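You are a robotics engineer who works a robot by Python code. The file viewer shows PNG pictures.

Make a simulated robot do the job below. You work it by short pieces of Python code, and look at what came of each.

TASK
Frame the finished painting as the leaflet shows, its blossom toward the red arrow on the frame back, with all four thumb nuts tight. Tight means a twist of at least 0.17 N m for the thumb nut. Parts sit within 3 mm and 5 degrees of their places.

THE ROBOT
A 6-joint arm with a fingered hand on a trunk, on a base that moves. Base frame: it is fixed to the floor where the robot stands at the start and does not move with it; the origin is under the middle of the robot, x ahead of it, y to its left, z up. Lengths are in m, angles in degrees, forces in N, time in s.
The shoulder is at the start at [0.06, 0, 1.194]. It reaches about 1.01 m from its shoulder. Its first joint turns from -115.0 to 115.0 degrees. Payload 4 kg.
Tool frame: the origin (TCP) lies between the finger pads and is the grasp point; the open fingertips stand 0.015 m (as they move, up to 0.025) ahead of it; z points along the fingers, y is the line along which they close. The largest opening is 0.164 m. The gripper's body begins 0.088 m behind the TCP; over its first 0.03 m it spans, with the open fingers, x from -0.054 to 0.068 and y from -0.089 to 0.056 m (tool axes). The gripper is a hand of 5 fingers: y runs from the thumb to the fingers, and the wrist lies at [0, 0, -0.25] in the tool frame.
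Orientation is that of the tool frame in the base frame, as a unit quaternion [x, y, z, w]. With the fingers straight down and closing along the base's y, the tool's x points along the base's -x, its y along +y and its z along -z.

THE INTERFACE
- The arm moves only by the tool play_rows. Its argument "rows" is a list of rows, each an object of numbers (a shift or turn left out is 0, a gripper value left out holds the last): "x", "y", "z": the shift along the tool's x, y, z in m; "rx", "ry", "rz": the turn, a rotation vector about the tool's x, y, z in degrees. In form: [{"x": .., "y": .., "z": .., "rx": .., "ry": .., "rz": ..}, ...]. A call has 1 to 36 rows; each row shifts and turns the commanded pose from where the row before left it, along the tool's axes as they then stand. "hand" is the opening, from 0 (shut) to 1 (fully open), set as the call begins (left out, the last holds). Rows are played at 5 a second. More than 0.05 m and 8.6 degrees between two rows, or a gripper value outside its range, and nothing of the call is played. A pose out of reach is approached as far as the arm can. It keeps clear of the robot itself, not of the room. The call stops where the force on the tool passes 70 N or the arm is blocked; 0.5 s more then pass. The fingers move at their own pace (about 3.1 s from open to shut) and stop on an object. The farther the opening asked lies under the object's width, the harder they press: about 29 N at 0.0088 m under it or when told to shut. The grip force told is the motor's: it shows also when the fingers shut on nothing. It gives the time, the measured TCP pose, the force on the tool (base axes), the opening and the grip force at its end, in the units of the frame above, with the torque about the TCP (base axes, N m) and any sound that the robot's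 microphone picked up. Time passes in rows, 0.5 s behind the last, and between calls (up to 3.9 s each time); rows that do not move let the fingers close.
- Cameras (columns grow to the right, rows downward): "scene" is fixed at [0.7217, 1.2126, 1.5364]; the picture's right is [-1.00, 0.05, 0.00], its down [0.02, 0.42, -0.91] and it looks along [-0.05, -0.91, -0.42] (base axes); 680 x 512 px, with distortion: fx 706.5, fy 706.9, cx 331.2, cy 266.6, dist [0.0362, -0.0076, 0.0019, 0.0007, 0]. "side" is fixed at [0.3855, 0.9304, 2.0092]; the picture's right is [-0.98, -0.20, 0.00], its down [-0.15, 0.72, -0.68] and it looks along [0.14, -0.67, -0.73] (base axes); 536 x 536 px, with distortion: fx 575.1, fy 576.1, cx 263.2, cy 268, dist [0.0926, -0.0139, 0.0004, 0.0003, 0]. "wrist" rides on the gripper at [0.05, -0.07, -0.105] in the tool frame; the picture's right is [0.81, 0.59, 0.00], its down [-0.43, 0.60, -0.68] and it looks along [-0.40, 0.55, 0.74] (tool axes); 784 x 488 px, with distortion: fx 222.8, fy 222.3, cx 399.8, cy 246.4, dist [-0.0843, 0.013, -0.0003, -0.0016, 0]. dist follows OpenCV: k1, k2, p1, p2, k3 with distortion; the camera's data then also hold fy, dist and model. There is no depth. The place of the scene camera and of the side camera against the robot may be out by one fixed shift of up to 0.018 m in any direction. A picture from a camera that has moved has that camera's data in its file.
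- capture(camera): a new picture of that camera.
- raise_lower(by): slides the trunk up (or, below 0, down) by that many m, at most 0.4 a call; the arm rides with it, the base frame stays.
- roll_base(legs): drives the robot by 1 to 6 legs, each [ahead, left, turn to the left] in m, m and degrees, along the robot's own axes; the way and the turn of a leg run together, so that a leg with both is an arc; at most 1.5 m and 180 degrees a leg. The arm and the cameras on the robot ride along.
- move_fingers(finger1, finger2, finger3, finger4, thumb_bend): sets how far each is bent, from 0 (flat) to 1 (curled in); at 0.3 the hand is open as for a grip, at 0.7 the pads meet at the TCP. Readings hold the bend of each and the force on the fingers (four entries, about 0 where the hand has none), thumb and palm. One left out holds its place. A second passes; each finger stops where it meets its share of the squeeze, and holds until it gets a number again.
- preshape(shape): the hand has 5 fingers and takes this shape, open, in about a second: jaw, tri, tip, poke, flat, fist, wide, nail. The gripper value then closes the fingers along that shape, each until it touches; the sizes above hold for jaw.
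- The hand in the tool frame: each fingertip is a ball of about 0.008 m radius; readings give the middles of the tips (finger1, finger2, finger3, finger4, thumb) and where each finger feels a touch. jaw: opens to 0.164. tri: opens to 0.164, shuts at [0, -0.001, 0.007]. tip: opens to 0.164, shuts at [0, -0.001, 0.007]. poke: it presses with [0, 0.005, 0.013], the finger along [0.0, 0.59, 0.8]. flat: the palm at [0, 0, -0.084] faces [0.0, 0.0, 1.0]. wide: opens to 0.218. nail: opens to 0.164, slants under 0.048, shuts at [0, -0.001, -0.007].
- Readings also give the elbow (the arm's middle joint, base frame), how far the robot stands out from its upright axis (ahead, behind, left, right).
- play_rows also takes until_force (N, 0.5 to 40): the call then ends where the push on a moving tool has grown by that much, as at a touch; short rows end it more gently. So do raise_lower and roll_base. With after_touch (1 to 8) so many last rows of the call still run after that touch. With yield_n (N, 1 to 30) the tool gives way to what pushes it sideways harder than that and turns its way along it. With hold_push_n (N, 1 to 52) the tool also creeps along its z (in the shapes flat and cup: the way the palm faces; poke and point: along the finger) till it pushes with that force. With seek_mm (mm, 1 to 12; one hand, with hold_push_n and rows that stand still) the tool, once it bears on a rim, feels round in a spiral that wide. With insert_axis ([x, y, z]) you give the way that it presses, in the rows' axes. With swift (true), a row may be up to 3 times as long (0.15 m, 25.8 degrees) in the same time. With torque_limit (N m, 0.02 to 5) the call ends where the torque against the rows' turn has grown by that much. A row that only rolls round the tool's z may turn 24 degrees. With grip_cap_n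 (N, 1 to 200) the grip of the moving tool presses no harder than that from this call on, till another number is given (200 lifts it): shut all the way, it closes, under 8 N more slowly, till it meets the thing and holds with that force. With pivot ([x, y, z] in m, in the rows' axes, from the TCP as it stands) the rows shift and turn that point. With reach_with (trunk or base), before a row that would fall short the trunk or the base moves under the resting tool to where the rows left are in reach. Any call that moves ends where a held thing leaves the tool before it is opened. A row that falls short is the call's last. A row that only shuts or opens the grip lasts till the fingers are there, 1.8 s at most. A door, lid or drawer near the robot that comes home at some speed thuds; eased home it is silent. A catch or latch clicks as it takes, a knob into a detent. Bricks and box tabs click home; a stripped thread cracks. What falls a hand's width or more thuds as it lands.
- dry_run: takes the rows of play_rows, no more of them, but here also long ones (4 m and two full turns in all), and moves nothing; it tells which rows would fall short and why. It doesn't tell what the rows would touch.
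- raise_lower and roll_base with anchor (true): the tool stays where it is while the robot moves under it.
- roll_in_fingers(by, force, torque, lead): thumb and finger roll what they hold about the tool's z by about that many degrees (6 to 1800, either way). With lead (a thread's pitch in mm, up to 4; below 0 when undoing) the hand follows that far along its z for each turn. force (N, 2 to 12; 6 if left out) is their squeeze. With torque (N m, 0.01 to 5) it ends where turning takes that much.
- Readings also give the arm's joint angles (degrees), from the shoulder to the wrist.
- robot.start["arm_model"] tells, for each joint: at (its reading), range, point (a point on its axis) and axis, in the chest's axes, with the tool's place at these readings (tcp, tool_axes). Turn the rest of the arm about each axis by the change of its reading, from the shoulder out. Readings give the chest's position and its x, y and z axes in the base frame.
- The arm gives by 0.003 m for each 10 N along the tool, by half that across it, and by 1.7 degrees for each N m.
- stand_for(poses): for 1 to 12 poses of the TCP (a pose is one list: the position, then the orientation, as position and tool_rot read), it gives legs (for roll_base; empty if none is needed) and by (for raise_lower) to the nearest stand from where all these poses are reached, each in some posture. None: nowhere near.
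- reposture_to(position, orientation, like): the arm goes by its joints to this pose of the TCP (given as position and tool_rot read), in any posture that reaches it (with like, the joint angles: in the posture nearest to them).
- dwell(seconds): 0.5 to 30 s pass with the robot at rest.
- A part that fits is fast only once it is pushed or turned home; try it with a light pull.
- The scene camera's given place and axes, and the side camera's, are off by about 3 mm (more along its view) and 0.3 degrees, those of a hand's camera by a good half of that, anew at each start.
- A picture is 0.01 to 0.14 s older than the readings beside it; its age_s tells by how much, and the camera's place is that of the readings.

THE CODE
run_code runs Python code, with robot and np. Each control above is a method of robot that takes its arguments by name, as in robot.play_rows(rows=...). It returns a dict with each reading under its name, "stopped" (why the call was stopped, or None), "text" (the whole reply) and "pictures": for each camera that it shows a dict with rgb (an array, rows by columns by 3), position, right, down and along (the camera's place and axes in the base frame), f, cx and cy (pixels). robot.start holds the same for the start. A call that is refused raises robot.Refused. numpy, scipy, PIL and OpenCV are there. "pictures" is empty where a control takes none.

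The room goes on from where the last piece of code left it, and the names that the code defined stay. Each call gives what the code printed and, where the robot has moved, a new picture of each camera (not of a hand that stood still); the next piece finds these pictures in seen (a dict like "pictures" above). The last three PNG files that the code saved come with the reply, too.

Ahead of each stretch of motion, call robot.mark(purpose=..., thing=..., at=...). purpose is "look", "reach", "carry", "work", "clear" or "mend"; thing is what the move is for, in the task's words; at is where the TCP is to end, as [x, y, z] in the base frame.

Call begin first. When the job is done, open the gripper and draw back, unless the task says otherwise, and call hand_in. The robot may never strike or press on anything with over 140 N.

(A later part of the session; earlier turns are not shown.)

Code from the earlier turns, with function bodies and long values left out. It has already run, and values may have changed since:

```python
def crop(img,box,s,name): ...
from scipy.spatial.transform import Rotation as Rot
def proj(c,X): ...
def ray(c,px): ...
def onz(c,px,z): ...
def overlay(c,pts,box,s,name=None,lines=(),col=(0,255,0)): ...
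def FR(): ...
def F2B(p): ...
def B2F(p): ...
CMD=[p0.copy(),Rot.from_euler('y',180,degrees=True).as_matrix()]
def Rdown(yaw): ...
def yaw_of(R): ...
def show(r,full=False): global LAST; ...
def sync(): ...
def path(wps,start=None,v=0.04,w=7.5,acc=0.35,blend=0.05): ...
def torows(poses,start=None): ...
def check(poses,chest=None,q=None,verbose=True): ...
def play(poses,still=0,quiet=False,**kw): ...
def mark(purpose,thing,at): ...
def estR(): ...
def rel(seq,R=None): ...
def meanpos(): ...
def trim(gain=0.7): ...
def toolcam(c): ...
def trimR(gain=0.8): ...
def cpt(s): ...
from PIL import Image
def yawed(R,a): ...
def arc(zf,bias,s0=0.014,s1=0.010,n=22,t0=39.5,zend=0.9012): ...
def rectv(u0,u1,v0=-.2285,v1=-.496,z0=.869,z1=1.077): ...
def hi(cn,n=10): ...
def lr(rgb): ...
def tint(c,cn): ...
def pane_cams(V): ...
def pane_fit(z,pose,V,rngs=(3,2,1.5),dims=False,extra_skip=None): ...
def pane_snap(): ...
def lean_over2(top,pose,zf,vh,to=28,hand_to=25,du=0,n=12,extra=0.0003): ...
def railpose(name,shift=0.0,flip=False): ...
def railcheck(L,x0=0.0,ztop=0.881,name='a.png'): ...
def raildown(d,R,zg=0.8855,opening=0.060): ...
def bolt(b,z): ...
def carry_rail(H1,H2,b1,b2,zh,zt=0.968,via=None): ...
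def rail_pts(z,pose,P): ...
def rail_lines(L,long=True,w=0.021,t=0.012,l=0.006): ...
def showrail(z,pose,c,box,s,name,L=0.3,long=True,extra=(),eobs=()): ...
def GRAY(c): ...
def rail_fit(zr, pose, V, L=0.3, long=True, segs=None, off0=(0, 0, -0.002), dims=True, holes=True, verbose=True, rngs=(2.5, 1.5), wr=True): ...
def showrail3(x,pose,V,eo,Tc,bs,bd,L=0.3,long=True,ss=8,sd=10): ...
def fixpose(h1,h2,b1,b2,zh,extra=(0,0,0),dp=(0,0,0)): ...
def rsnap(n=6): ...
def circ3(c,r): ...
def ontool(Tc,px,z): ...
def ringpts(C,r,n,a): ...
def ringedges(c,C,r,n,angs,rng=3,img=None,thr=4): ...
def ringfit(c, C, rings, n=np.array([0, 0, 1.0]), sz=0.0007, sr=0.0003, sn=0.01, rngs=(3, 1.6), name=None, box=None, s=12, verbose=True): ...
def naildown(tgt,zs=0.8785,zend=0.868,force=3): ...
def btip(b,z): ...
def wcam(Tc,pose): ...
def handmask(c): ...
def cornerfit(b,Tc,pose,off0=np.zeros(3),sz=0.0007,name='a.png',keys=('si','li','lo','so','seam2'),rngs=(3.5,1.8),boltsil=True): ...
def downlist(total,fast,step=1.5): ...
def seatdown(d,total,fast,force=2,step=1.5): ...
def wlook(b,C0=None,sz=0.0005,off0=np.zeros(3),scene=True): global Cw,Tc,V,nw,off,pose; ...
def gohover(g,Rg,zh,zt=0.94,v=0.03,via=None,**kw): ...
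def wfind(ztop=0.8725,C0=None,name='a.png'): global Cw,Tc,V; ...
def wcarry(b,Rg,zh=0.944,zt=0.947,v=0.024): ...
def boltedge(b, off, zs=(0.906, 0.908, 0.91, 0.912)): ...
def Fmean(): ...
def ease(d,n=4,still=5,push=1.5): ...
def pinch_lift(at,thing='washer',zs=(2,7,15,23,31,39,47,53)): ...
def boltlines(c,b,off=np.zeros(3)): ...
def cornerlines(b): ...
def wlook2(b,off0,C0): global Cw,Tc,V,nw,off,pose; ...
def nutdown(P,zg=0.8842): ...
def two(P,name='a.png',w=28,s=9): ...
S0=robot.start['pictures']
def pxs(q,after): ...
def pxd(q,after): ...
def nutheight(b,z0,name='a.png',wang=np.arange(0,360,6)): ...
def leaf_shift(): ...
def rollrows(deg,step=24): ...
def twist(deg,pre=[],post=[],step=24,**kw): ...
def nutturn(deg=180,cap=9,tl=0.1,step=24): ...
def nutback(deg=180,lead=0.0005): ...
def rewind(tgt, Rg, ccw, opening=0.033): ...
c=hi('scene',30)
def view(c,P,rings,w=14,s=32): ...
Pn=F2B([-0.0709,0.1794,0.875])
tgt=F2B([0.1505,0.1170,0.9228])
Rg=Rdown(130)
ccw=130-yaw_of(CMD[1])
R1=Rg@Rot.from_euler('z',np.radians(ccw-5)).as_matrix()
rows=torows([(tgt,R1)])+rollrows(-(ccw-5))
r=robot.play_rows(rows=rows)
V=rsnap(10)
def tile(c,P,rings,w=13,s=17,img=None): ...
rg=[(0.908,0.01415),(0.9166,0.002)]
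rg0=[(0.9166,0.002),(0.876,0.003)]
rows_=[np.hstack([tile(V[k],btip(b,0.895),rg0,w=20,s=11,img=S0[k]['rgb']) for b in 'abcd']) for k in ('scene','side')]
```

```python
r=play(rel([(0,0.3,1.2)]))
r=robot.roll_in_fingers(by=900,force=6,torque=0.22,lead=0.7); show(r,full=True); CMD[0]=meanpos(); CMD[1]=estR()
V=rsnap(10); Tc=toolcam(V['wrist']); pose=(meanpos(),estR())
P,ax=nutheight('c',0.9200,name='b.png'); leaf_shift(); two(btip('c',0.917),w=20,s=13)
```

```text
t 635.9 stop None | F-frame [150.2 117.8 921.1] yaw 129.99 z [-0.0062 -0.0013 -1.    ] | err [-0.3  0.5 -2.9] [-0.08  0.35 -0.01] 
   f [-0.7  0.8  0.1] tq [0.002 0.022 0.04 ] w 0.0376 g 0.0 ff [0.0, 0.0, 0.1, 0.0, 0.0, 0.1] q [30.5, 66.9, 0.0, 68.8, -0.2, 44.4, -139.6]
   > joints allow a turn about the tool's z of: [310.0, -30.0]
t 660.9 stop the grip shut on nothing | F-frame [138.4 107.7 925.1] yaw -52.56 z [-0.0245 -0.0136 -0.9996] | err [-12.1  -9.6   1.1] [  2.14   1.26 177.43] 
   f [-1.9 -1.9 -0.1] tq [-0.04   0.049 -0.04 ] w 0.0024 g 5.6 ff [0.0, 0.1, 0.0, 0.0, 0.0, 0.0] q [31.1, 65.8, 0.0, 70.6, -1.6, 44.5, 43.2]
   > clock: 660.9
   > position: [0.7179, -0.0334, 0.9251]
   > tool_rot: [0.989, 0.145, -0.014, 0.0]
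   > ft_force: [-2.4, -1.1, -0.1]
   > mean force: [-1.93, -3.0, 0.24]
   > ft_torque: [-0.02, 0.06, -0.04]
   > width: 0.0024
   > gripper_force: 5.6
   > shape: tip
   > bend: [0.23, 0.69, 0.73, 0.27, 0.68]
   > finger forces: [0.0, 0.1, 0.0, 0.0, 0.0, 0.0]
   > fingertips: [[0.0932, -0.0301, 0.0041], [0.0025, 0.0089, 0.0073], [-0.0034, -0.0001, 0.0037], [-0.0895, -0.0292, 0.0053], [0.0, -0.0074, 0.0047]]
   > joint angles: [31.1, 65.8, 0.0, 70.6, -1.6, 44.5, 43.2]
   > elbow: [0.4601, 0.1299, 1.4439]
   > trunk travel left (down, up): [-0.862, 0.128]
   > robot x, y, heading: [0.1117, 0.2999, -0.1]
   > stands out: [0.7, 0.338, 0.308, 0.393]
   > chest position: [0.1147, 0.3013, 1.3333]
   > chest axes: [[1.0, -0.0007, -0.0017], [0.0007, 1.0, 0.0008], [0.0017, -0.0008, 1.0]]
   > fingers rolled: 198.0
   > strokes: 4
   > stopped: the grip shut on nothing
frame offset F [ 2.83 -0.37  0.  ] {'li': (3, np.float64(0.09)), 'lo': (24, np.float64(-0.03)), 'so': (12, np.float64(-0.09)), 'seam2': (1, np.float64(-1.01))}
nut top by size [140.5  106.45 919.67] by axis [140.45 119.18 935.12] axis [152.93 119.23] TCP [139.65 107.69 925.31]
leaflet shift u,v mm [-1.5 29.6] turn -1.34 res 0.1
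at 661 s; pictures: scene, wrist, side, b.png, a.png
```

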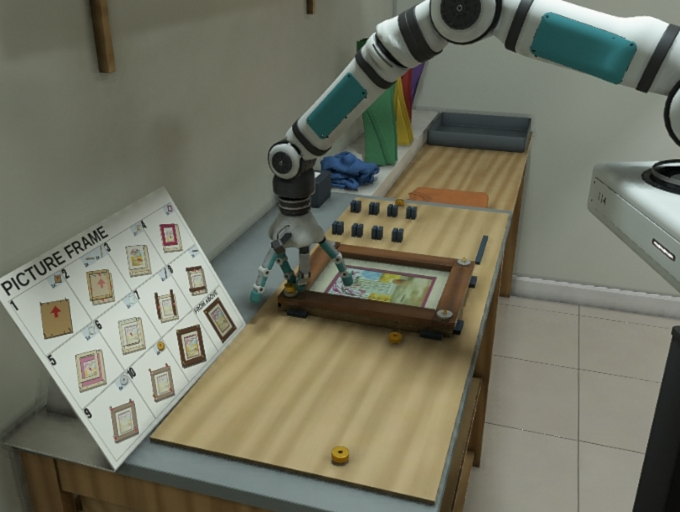

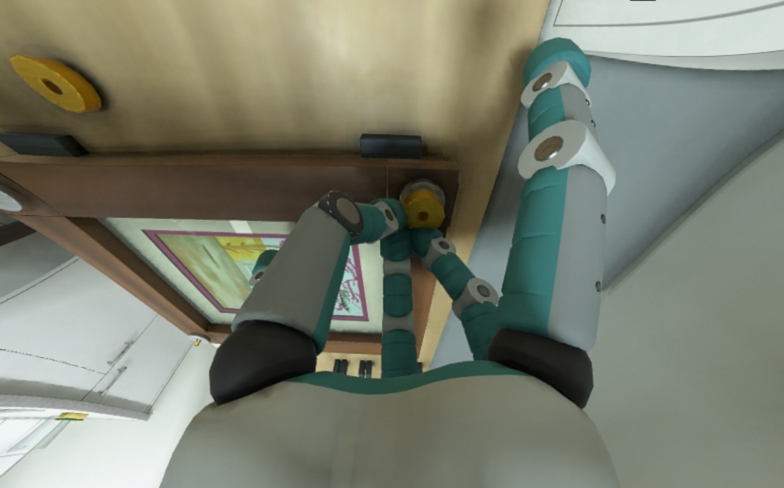

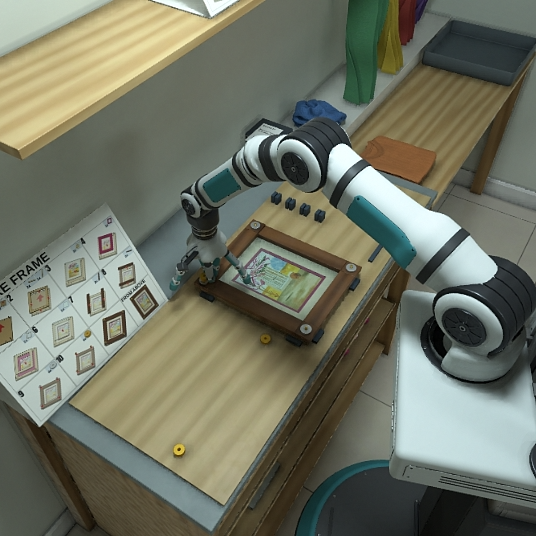

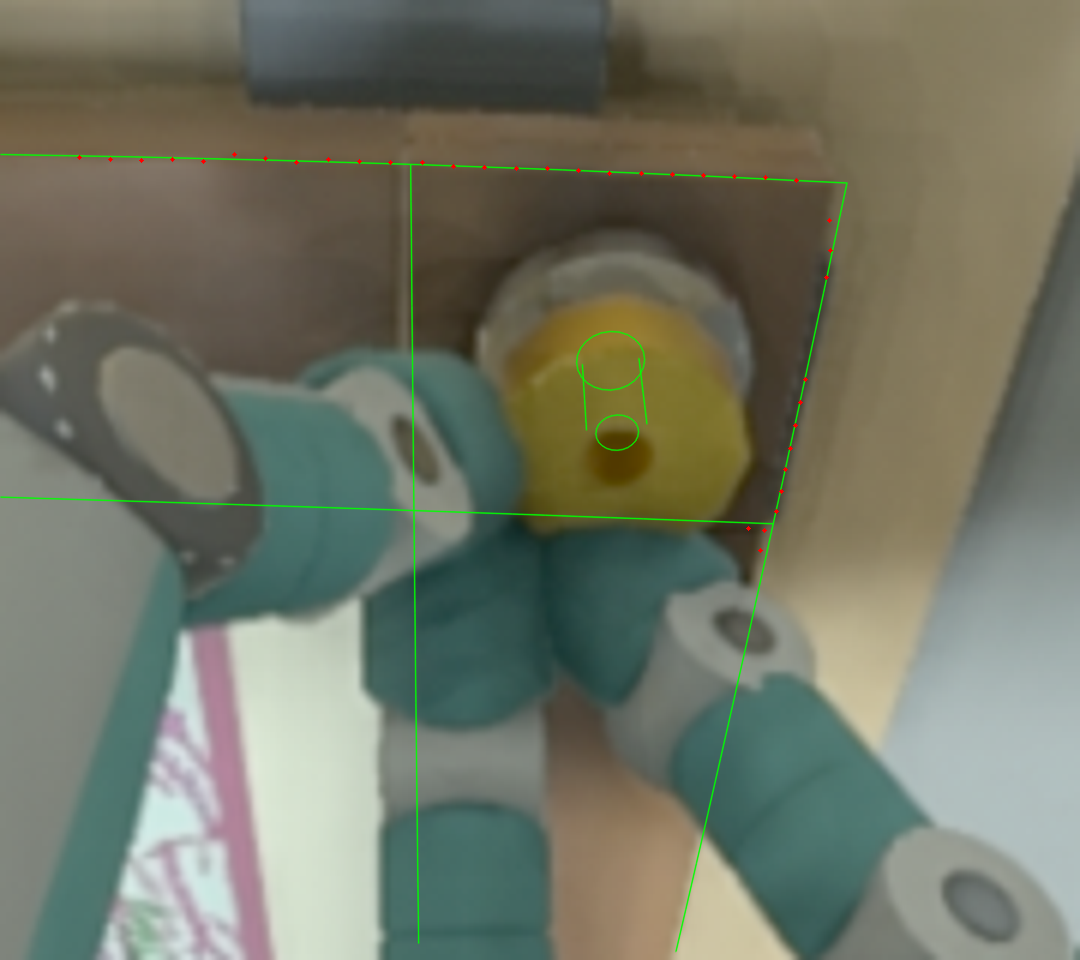

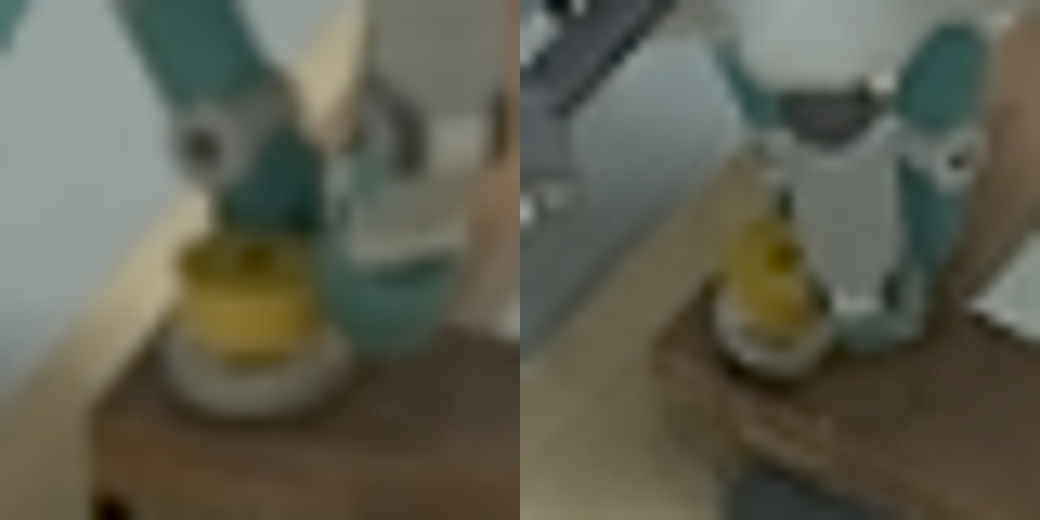

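```python
axc=F2B([0.1520,0.1183,0.944])
mark('mend','thumb nut',np.r_[axc[:2],0.9225])
sync(); c0=meanpos(); CMD[0]=c0.copy(); CMD[1]=estR()
up=c0+FR()@[-0.002,-0.002,0.016]
ps=path([(up,CMD[1]),(axc,Rdown(-20))],v=0.012,w=7,acc=0.3,blend=0.006); check(ps)
r=play(ps)
r=robot.preshape(shape='jaw'); show(r); print(r['fingertips'])
ps=[(CMD[0].copy(),Rdown(y)) for y in np.linspace(-20,60,12)[1:]]
r=play(ps,still=2,hand=0.038/0.164); trim(); trimR(); print(r['fingertips'])
V=rsnap(10); Tc=toolcam(V['wrist']); pose=(meanpos(),estR())
P,ax=nutheight('c',0.9200,name='b.png'); two(btip('c',0.917),w=20,s=13)
```

```text
ik: maxerr 0.000 min [30. 64.  0. 70. -2. 45. 10.] max [31. 65.  0. 72. -0. 45. 43.] step [0. 1. 0. 1. 0. 0. 6.] n 9
t 662.2 stop stopped in row 4: the held thing left the tool; the commanded pose is now the measured one | F-frame [139.7 107.4 938.5] yaw -51.40 z [-0.0119 -0.0114 -0.9999] | err [-12.3 -10.9  -5.5] [ -0.82   0.49 -31.4 ] 
   f [-0.7 -0.7 -0.1] tq [0.002 0.022 0.01 ] w 0.0018 g 11.9 ff [0.0, 0.1, 0.0, 0.1, 0.0, 0.0] q [31.3, 63.8, 0.0, 72.2, -1.2, 44.5, 41.8]
   > joints allow a turn about the tool's z of: [130.0, -210.0]
   > stopped in row 4: the held thing left the tool; the commanded pose is now the measured one
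t 663.1 stop None | F-frame [138.7 108.8 937.9] yaw -51.40 z [-0.0127 -0.0141 -0.9998] | err [-1.   1.4 -0.6] [-0.16  0.04  0.  ] 
   f [ 0.2 -0.   0.3] tq [-0.009 -0.004  0.03 ] w 0.1549 g 0.0 ff [0.0, 0.0, 0.1, 0.0, 0.1, 0.1] q [31.2, 63.9, 0.0, 72.1, -1.2, 44.4, 41.8]
[[0.0857, -0.0283, 0.0059], [0.051, 0.0698, 0.008], [-0.0515, 0.07, 0.0084], [-0.0862, -0.0282, 0.006], [0.0003, -0.0847, 0.0088]]
Traceback (most recent call last):
  File "code233", line 9, in <module>
    r=play(ps,still=2,hand=0.038/0.164); trim(); trimR(); print(r['fingertips'])
  File "code8", line 67, in play
    r=robot.play_rows(rows=torows(ch),**kw)
Refused: row 1 steps farther than a row can; nothing moved
at 663 s; pictures: scene, wrist, side
```

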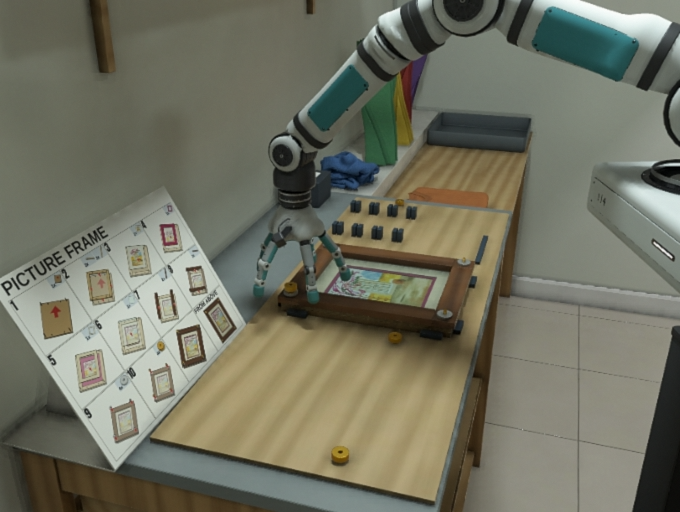

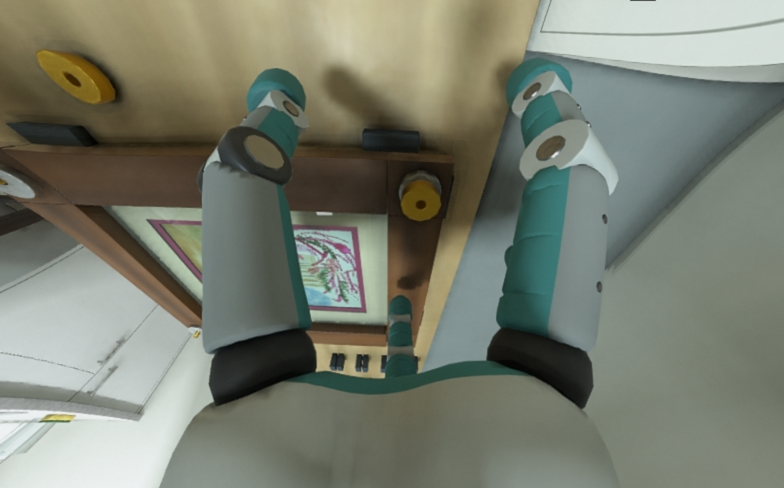

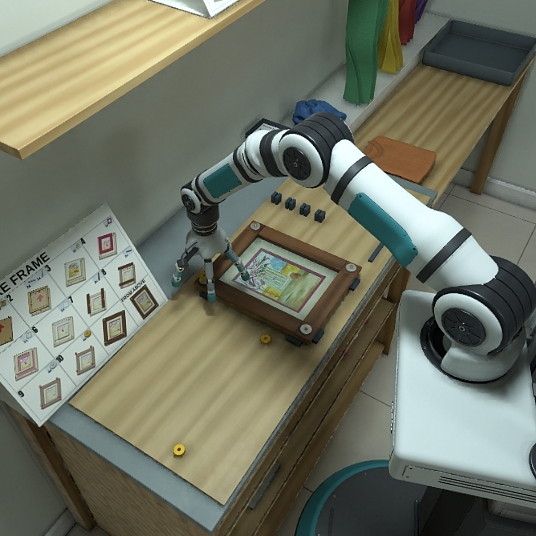

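```python
V=rsnap(10); Tc=toolcam(V['wrist']); pose=(meanpos(),estR()); Wc=wcam(Tc,pose)
def nutfit(P0,name='a.png',sz=0.0015):
    Wc=wcam(Tc,pose)
    Cn_,n_,r_=ringfit(Wc,P0,[(0.01225,0,np.arange(0,360,5)),(0.0032,0,np.arange(0,360,20))],sz=sz,sr=0.0001,sn=0.005,verbose=False,name=name,rngs=(4,3,1.6))
    print('nut top',np.round(B2F(Cn_)*1000,2),np.round(r_*1000,2),'TCP',np.round(B2F(pose[0])*1000,2)); return Cn_
P0=onz(Wc,(421.3,204.3),0.920); Pn=nutfit(P0)
off=cornerfit('c',Tc,pose,off0=FR()@[0.002,-0.001,0],sz=0.00003,name='b.png')
c=hi('scene',20)
Image.fromarray(view(c,btip('c',0.913)+FR()@[0.0013,0.001,0],[(0.9035,0.01415),(0.908,0.01415),(0.9105,0.0123),(0.9195,0.0123)])).save('c.png')
```

```text
nut top [152.63 120.1  921.69] [12.28  3.21] TCP [140.16 108.38 938.2 ]
frame offset F [ 2.36 -0.44 -0.01] {'si': (11, np.float64(0.05)), 'li': (22, np.float64(0.29)), 'lo': (24, np.float64(0.17)), 'so': (24, np.float64(-0.09)), 'seam2': (4, np.float64(-0.11))}
at 663 s; pictures: a.png, b.png, c.png
```

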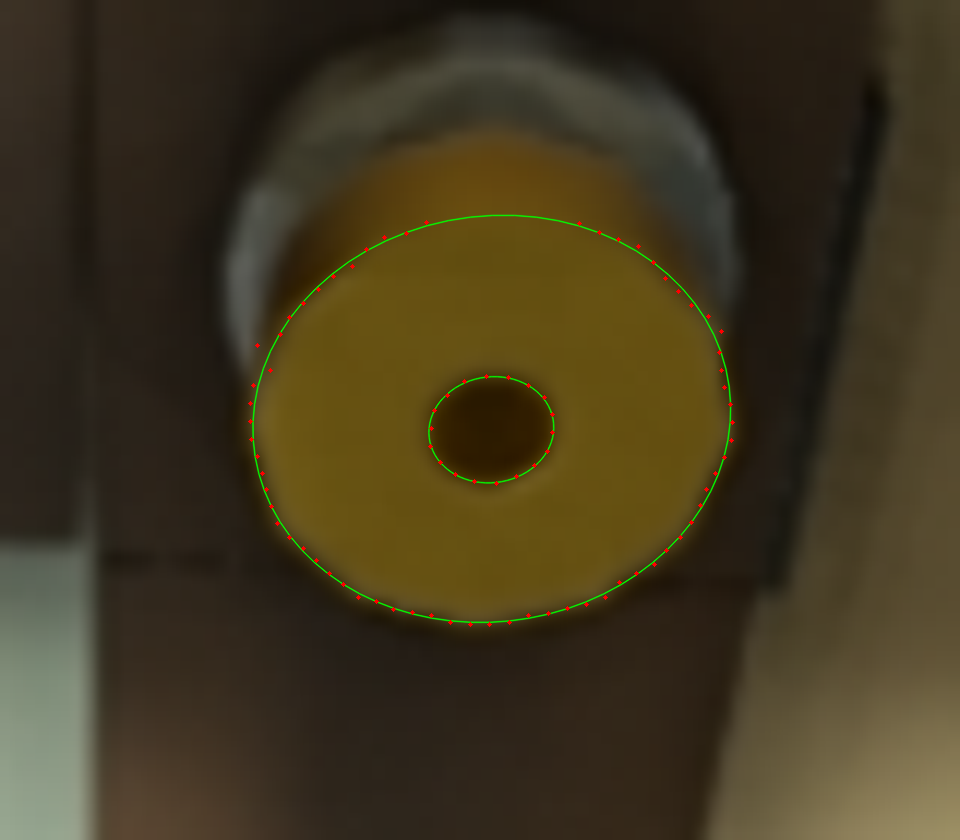

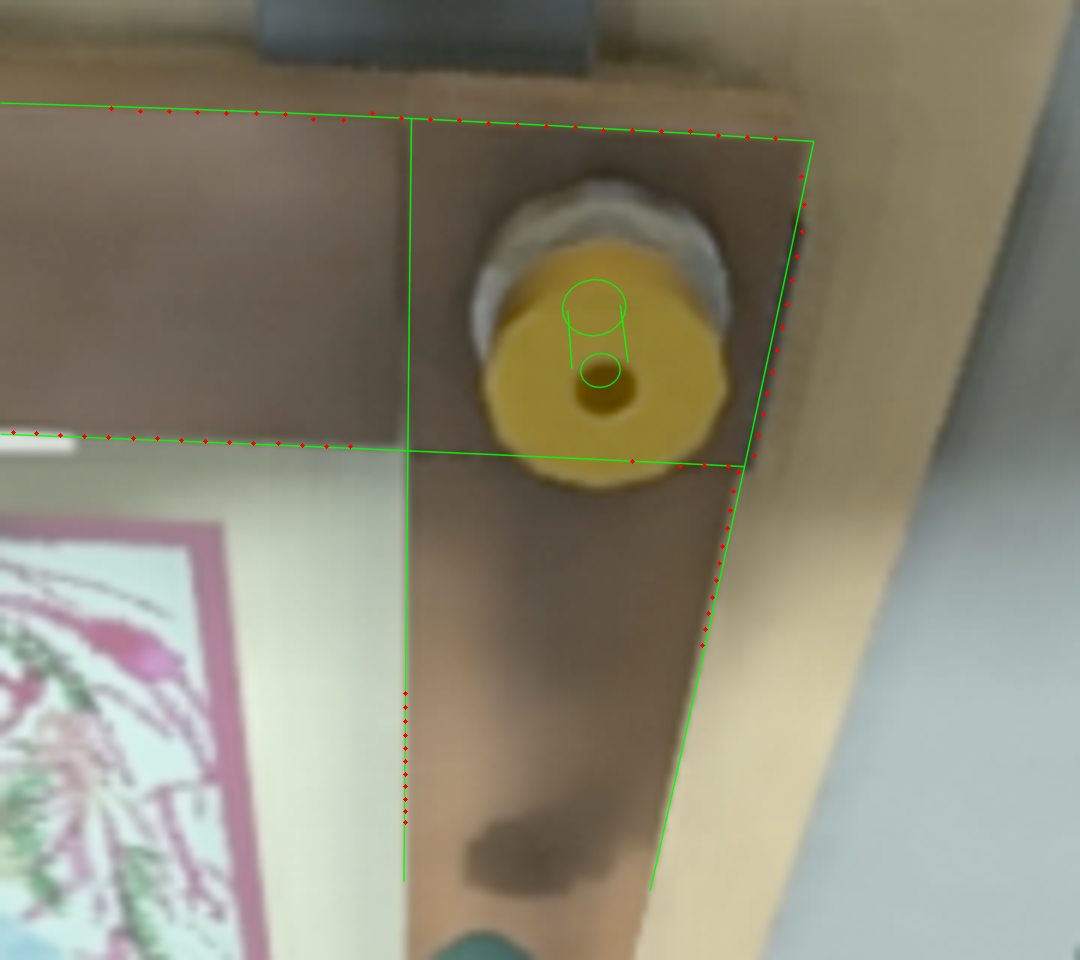

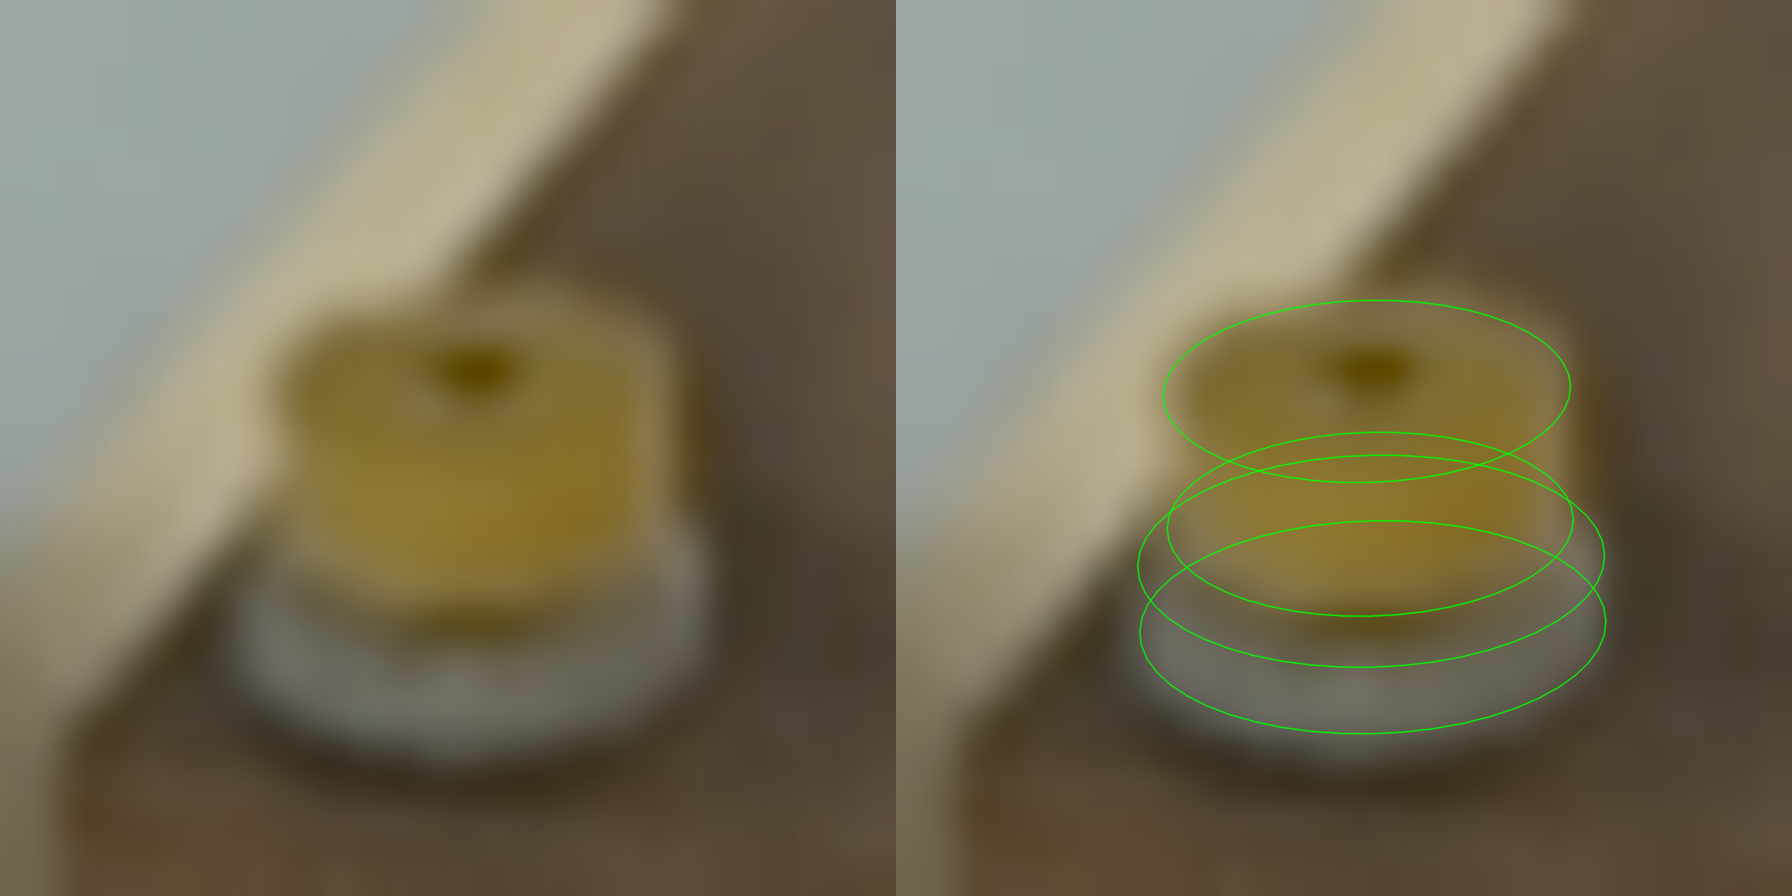

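```python
def nearedge(c,ax,r_,px):
    # height at which the ray through px meets the near side of a vertical cylinder
    d=ray(c,np.array(px,float)); o=c['position']; f=o[:2]-ax[:2]; a=d[:2]@d[:2]; b=2*f@d[:2]; cc=f@f-r_**2
    t=(-b-np.sqrt(b*b-4*a*cc))/(2*a); return (o+t*d)[2]
q=proj(Wc,Pn); box=(int(q[0])-40,int(q[1])-35)
for zt in (0.9205,0.9217):
    ax_=onz(Wc,q,zt)
    print('top',zt,np.round(B2F(ax_)*1000,1),[round(1000*nearedge(Wc,ax_,r_,(np.array(p)+.5)/12-.5+box),1) for p,r_ in (((497,215),0.0123),((492,128),0.0123),((490,52),0.01415),((488,12),0.01415))])
Wg=(255*(Wc['rgb']/255.)**0.55).astype(np.uint8)
crop(Wg,(391,163,451,228),16,'a.png'); crop(Wg,(25,35,135,120),9,'b.png'); crop(Wg,(0,160,60,210),14,'c.png')
```

```text
top 0.9205 [152.8 119.3 920.5] [np.float64(920.3), np.float64(911.0), np.float64(906.0), np.float64(901.0)]
top 0.9217 [152.6 120.1 921.7] [np.float64(921.7), np.float64(912.5), np.float64(907.6), np.float64(902.7)]
at 663 s; pictures: a.png, b.png, c.png
```

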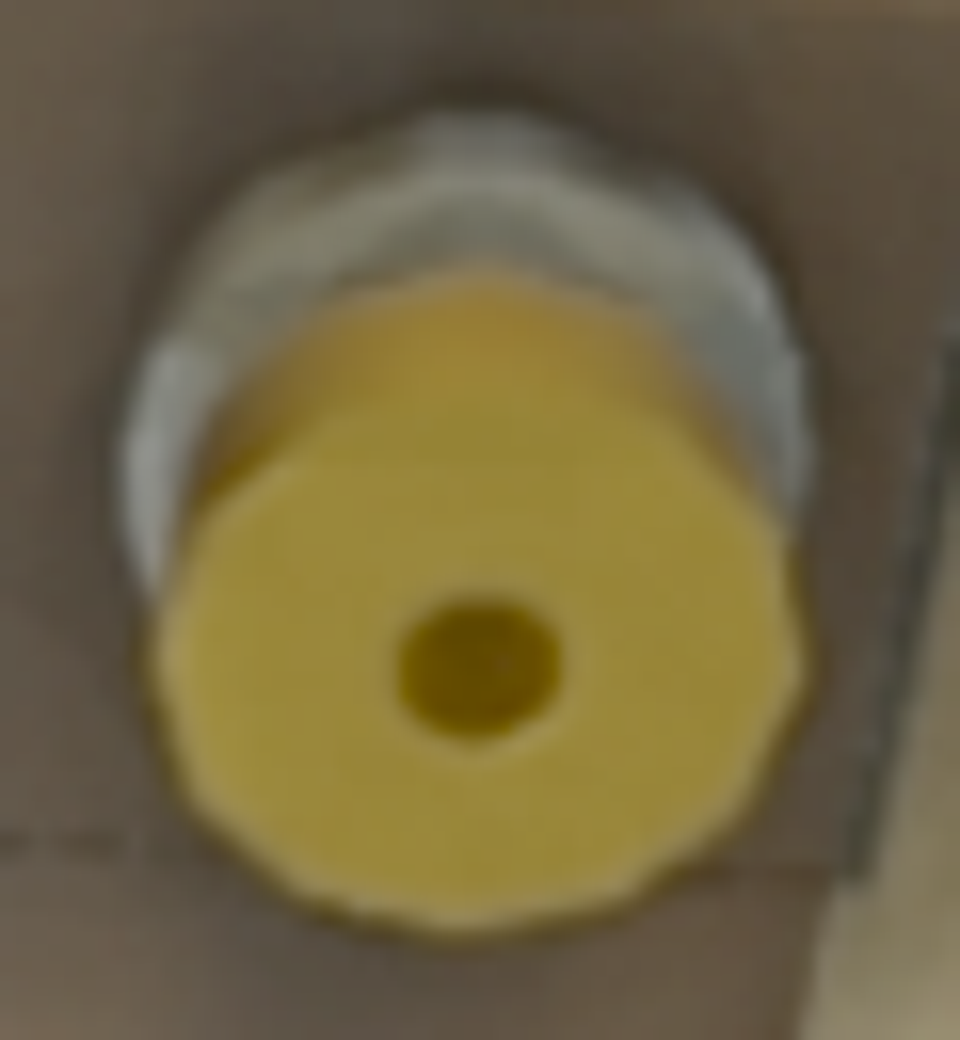

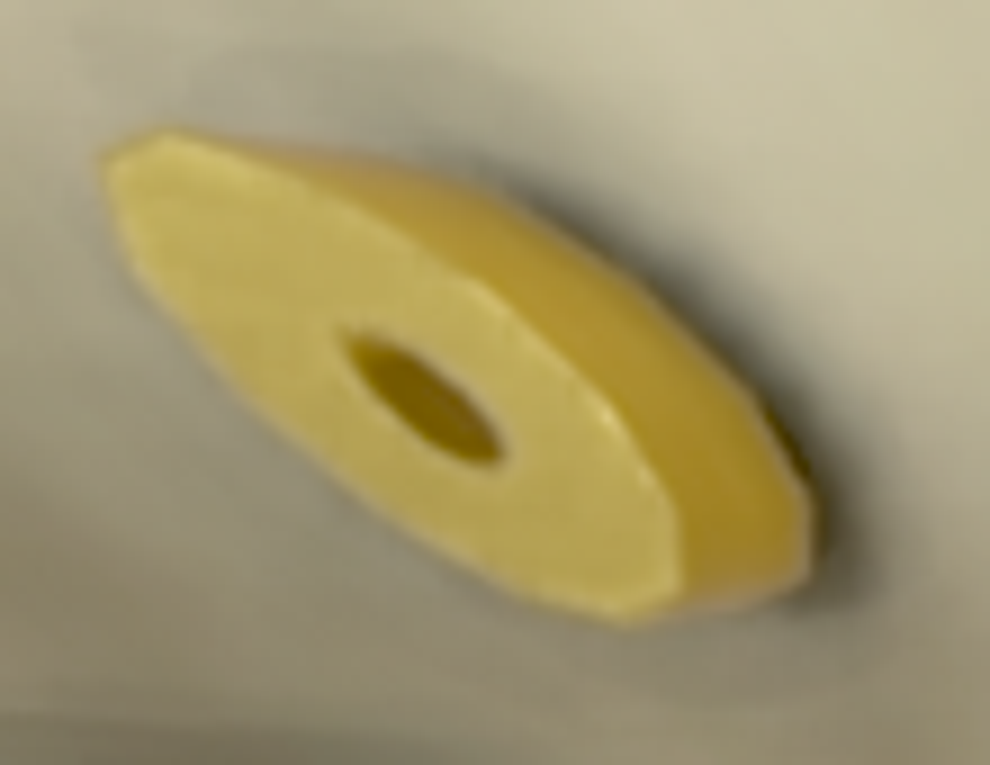

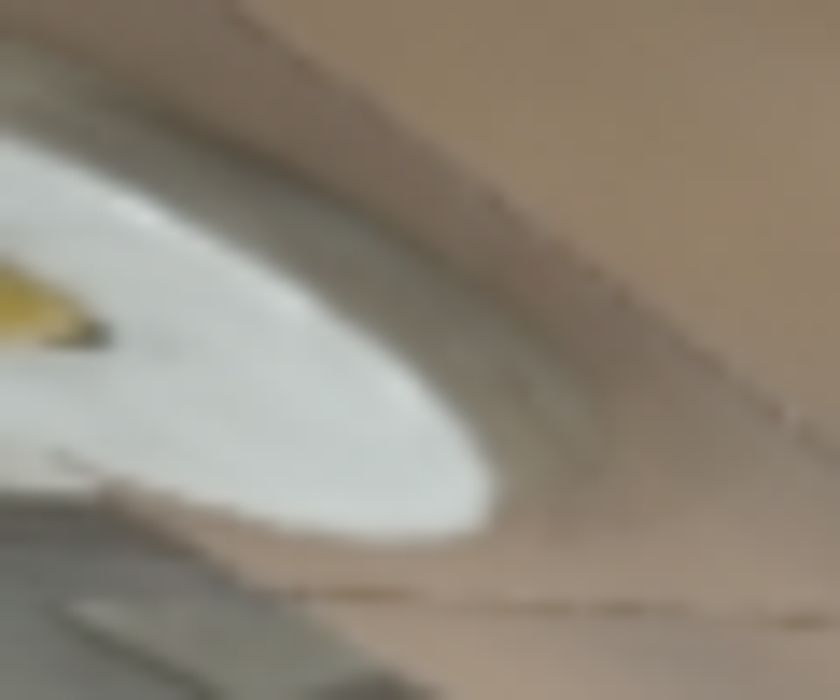

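```python
CMD[0]=meanpos(); CMD[1]=estR()
hov=F2B([0.1513,0.1190,0.938])
ps=path([(hov,Rdown(50))],v=0.02,w=8,acc=0.3); check(ps)
r=play(ps,still=1,hand=0.038/0.164); trim(); trimR(); print(r['fingertips'])
V=rsnap(10); Tc=toolcam(V['wrist']); pose=(meanpos(),estR())
Pn=nutfit(np.r_[hov[:2],0.9217],sz=0.0004)
```

```text
ik: maxerr 0.000 min [ 30.  64.   0.  70.  -1.  44. -60.] max [31. 65.  0. 72.  0. 45. 40.] step [0. 0. 0. 0. 0. 0. 8.] n 16
t 666.7 stop None | F-frame [149.7 118.2 938.5] yaw 50.25 z [-0.0039  0.0007 -1.    ] | err [-1.6 -0.8  0.5] [0.04 0.23 0.25] 
   f [-0.2 -0.2 -1.2] tq [0.002 0.022 0.   ] w 0.0361 g 0.1 ff [0.0, 0.0, 0.0, 0.0, 0.0, 0.0] q [30.5, 64.8, 0.0, 70.1, 0.0, 45.3, -59.9]
   > joints allow a turn about the tool's z of: [230.0, -110.0]
[[0.024, -0.0078, 0.0057], [0.0152, 0.0212, 0.0058], [-0.0152, 0.0197, 0.0063], [-0.025, -0.0081, 0.0063], [-0.0002, -0.0263, 0.0072]]
nut top [150.23 118.52 921.67] [12.22  3.24] TCP [150.35 118.18 938.95]
at 667 s; pictures: scene, wrist, side, a.png
```

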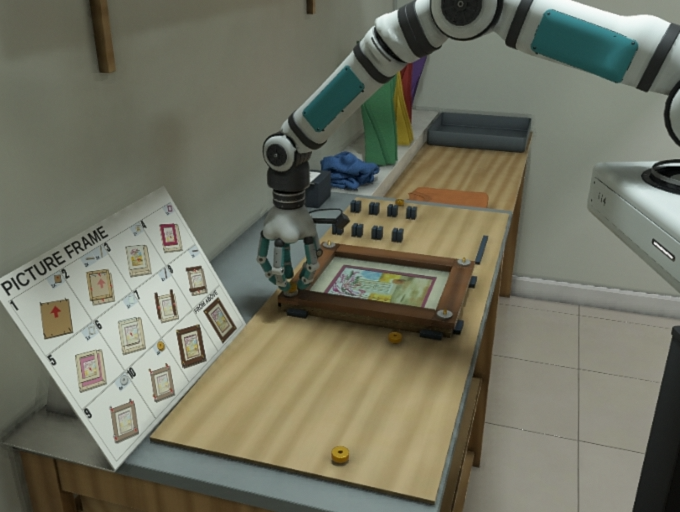

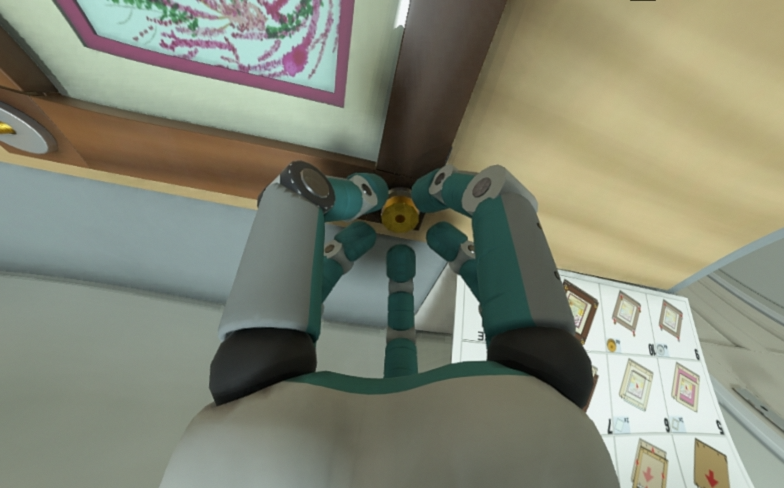

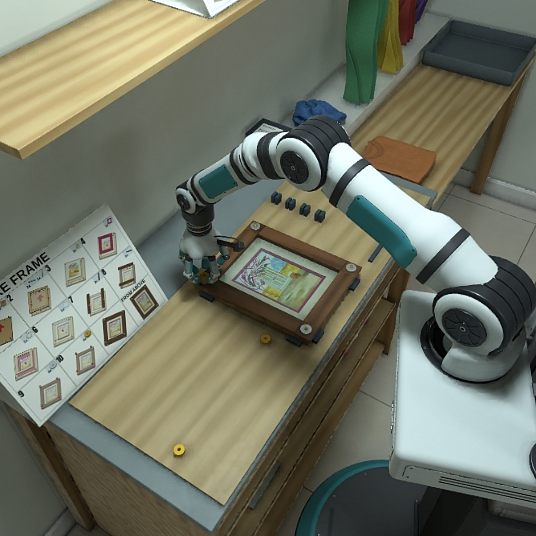

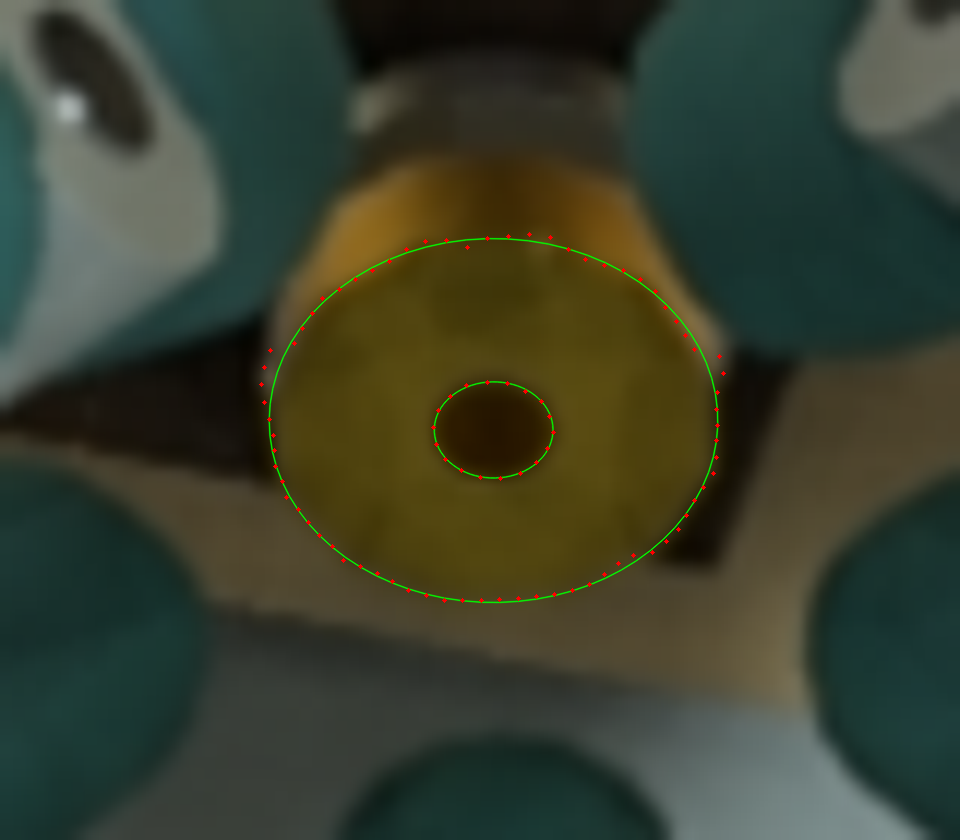

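```python
mark('work','thumb nut',F2B([0.1505,0.1186,0.9228]))
dz=(meanpos()[2]-0.9228)*1000
r=play(rel([(0.2*min(1,2*f),0.3*min(1,2*f),-dz*f) for f in (0.12,0.35,0.62,0.85,1.0)]),until_force=3)
r=robot.play_rows(rows=[{},{}],hand=0.0,grip_cap_n=7); show(r); print(r['fingertips'],r['bend'])
V=rsnap(6); Tc=toolcam(V['wrist']); pose=(meanpos(),estR())
crop((255*(V['wrist']['rgb']/255.)**0.6).astype(np.uint8),(350,175,460,285),9,'b.png')
```

```text
t 668.1 stop None | F-frame [151.2 118.6 923.3] yaw 50.10 z [-0.0036  0.0026 -1.    ] | err [ 0.4 -0.1  0.8] [ 0.12 -0.01 -0.06] 
   f [-0.1  0.3  0.8] tq [-0.021 -0.029 -0.01 ] w 0.0364 g 0.0 ff [0.0, 0.0, 0.0, 0.0, 0.0, 0.0] q [30.4, 66.9, 0.0, 68.6, 0.0, 44.6, -59.6]
   > joints allow a turn about the tool's z of: [230.0, -110.0]
t 669.8 stop None | F-frame [151.7 118.3 924.4] yaw 50.10 z [-0.0036  0.0026 -1.    ] | err [ 0.9 -0.4  1.9] [ 0.12 -0.01 -0.06] 
   f [ 0.1 -2.   1.8] tq [0.051 0.062 0.03 ] w 0.0176 g 6.8 ff [0.0, 0.0, 0.1, 0.0, 0.1, 0.0] q [30.4, 66.9, 0.0, 68.6, -0.1, 44.6, -59.6]
   > mean force: [-0.51, -1.2, 2.09]
   > joints allow a turn about the tool's z of: [230.0, -110.0]
[[0.0131, -0.0036, 0.005], [0.0096, 0.0115, 0.0052], [-0.0087, 0.0111, 0.0053], [-0.0136, -0.0063, 0.0062], [0.0003, -0.0139, 0.0064]] [0.68, 0.68, 0.68, 0.67, 0.66]
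at 672 s; pictures: scene, wrist, side, b.png
```

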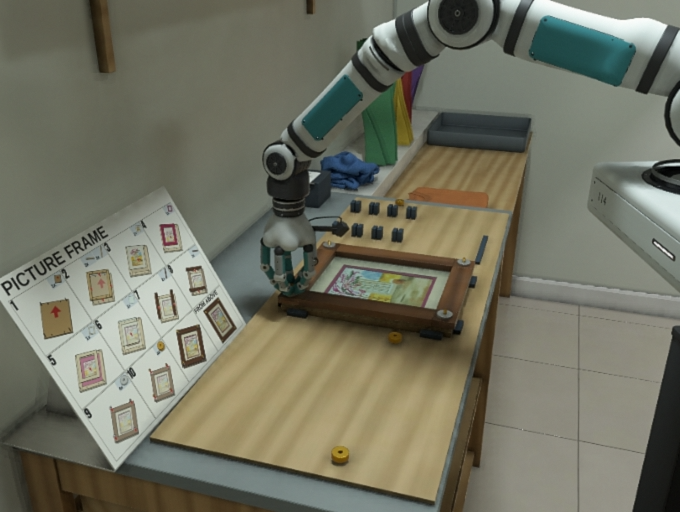

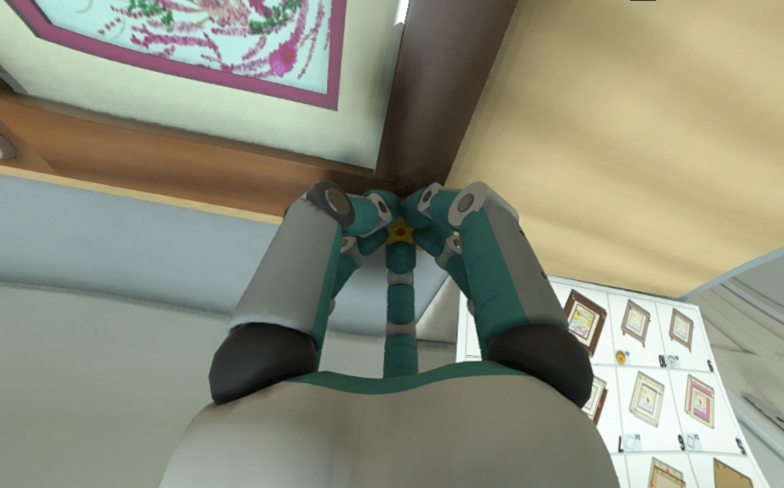

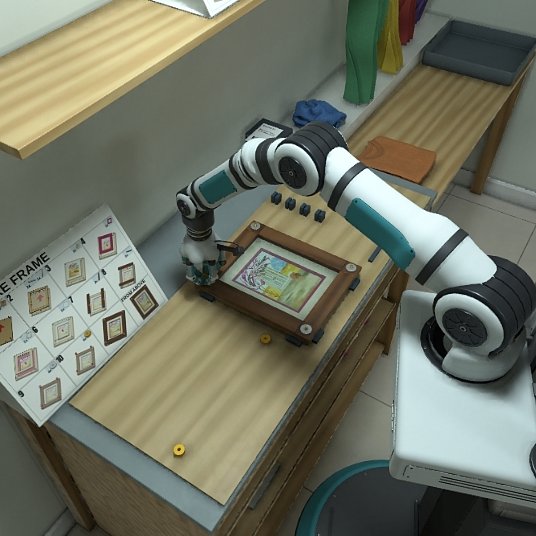

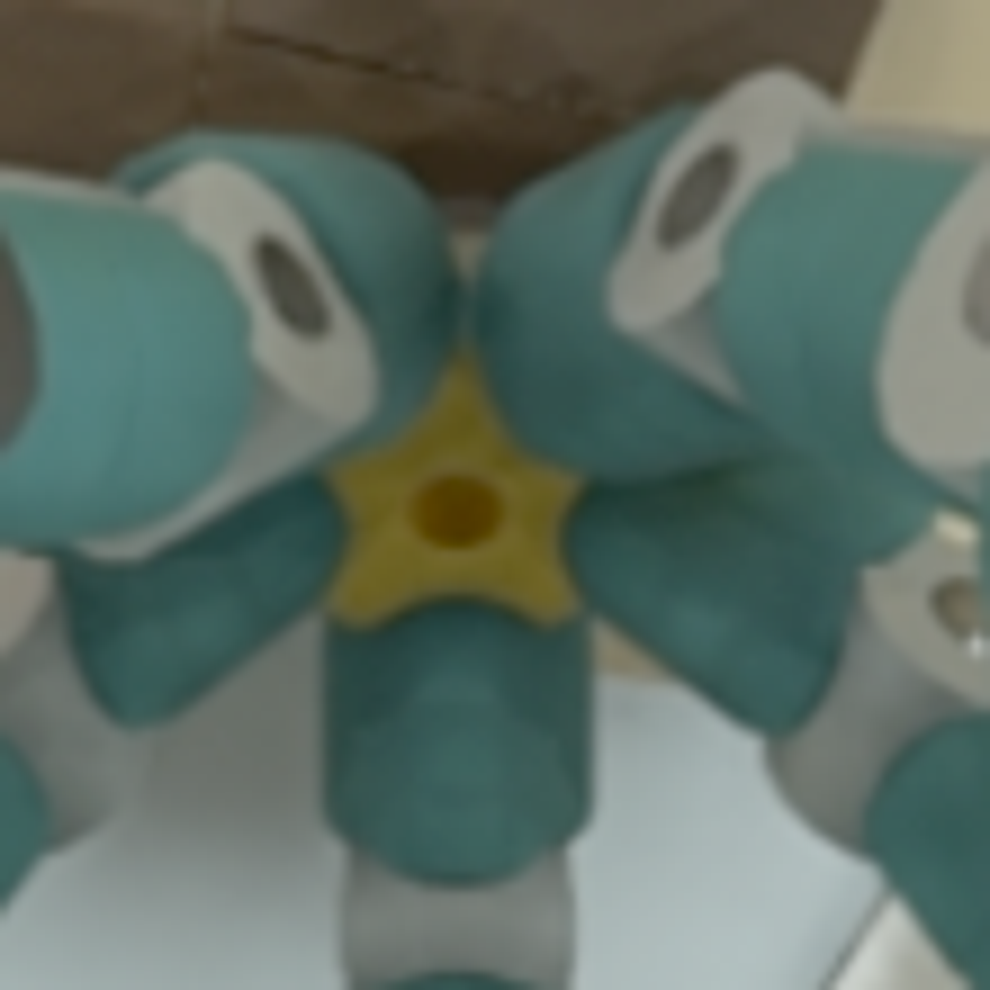

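```python
r=robot.dwell(seconds=0.5); show(r,full=True)
V=rsnap(10); two(btip('c',0.917),w=20,s=13)
```

```text
t 675.5 stop None | F-frame [150.6 119.5 923.7] yaw 50.10 z [-0.0039  0.0007 -1.    ] | err [-0.2  0.8  1.2] [ 0.01  0.01 -0.06] 
   f [ 1.1 -2.8  0.9] tq [ 0.    0.   -0.02] w 0.017 g 6.6 ff [5.3, 5.9, 5.1, 5.0, 4.8, 0.0] q [30.4, 66.8, 0.0, 68.7, -0.1, 44.6, -59.6]
   > clock: 675.5
   > position: [0.7335, -0.0267, 0.9237]
   > tool_rot: [0.505, 0.863, 0.0, -0.002]
   > ft_force: [0.0, -3.0, 0.9]
   > mean force: [-1.61, -3.81, 5.04]
   > ft_torque: [0.0, 0.0, -0.02]
   > width: 0.017
   > gripper_force: 6.6
   > shape: jaw
   > bend: [0.68, 0.68, 0.67, 0.68, 0.66]
   > finger forces: [5.3, 5.9, 5.1, 5.0, 4.8, 0.0]
   > fingertips: [[0.0136, -0.003, 0.0043], [0.01, 0.01, 0.0047], [-0.008, 0.0125, 0.006], [-0.0112, -0.0059, 0.0056], [0.0003, -0.0139, 0.0064]]
   > touch: [[0.0107, -0.0033, 0.0031], [0.0078, 0.009, 0.0056], [-0.007, 0.0107, 0.0063], [-0.0107, -0.0051, 0.0064], [-0.0005, -0.0111, 0.0056]]
   > joint angles: [30.4, 66.8, 0.0, 68.7, -0.1, 44.6, -59.6]
   > elbow: [0.4641, 0.1307, 1.4347]
   > trunk travel left (down, up): [-0.862, 0.128]
   > robot x, y, heading: [0.1117, 0.2999, -0.1]
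   > stands out: [0.684, 0.338, 0.308, 0.391]
   > chest position: [0.1146, 0.3023, 1.3327]
   > chest axes: [[1.0, -0.0007, -0.0014], [0.0007, 1.0, 0.0008], [0.0014, -0.0008, 1.0]]
at 676 s; pictures: scene, wrist, side, a.png
```

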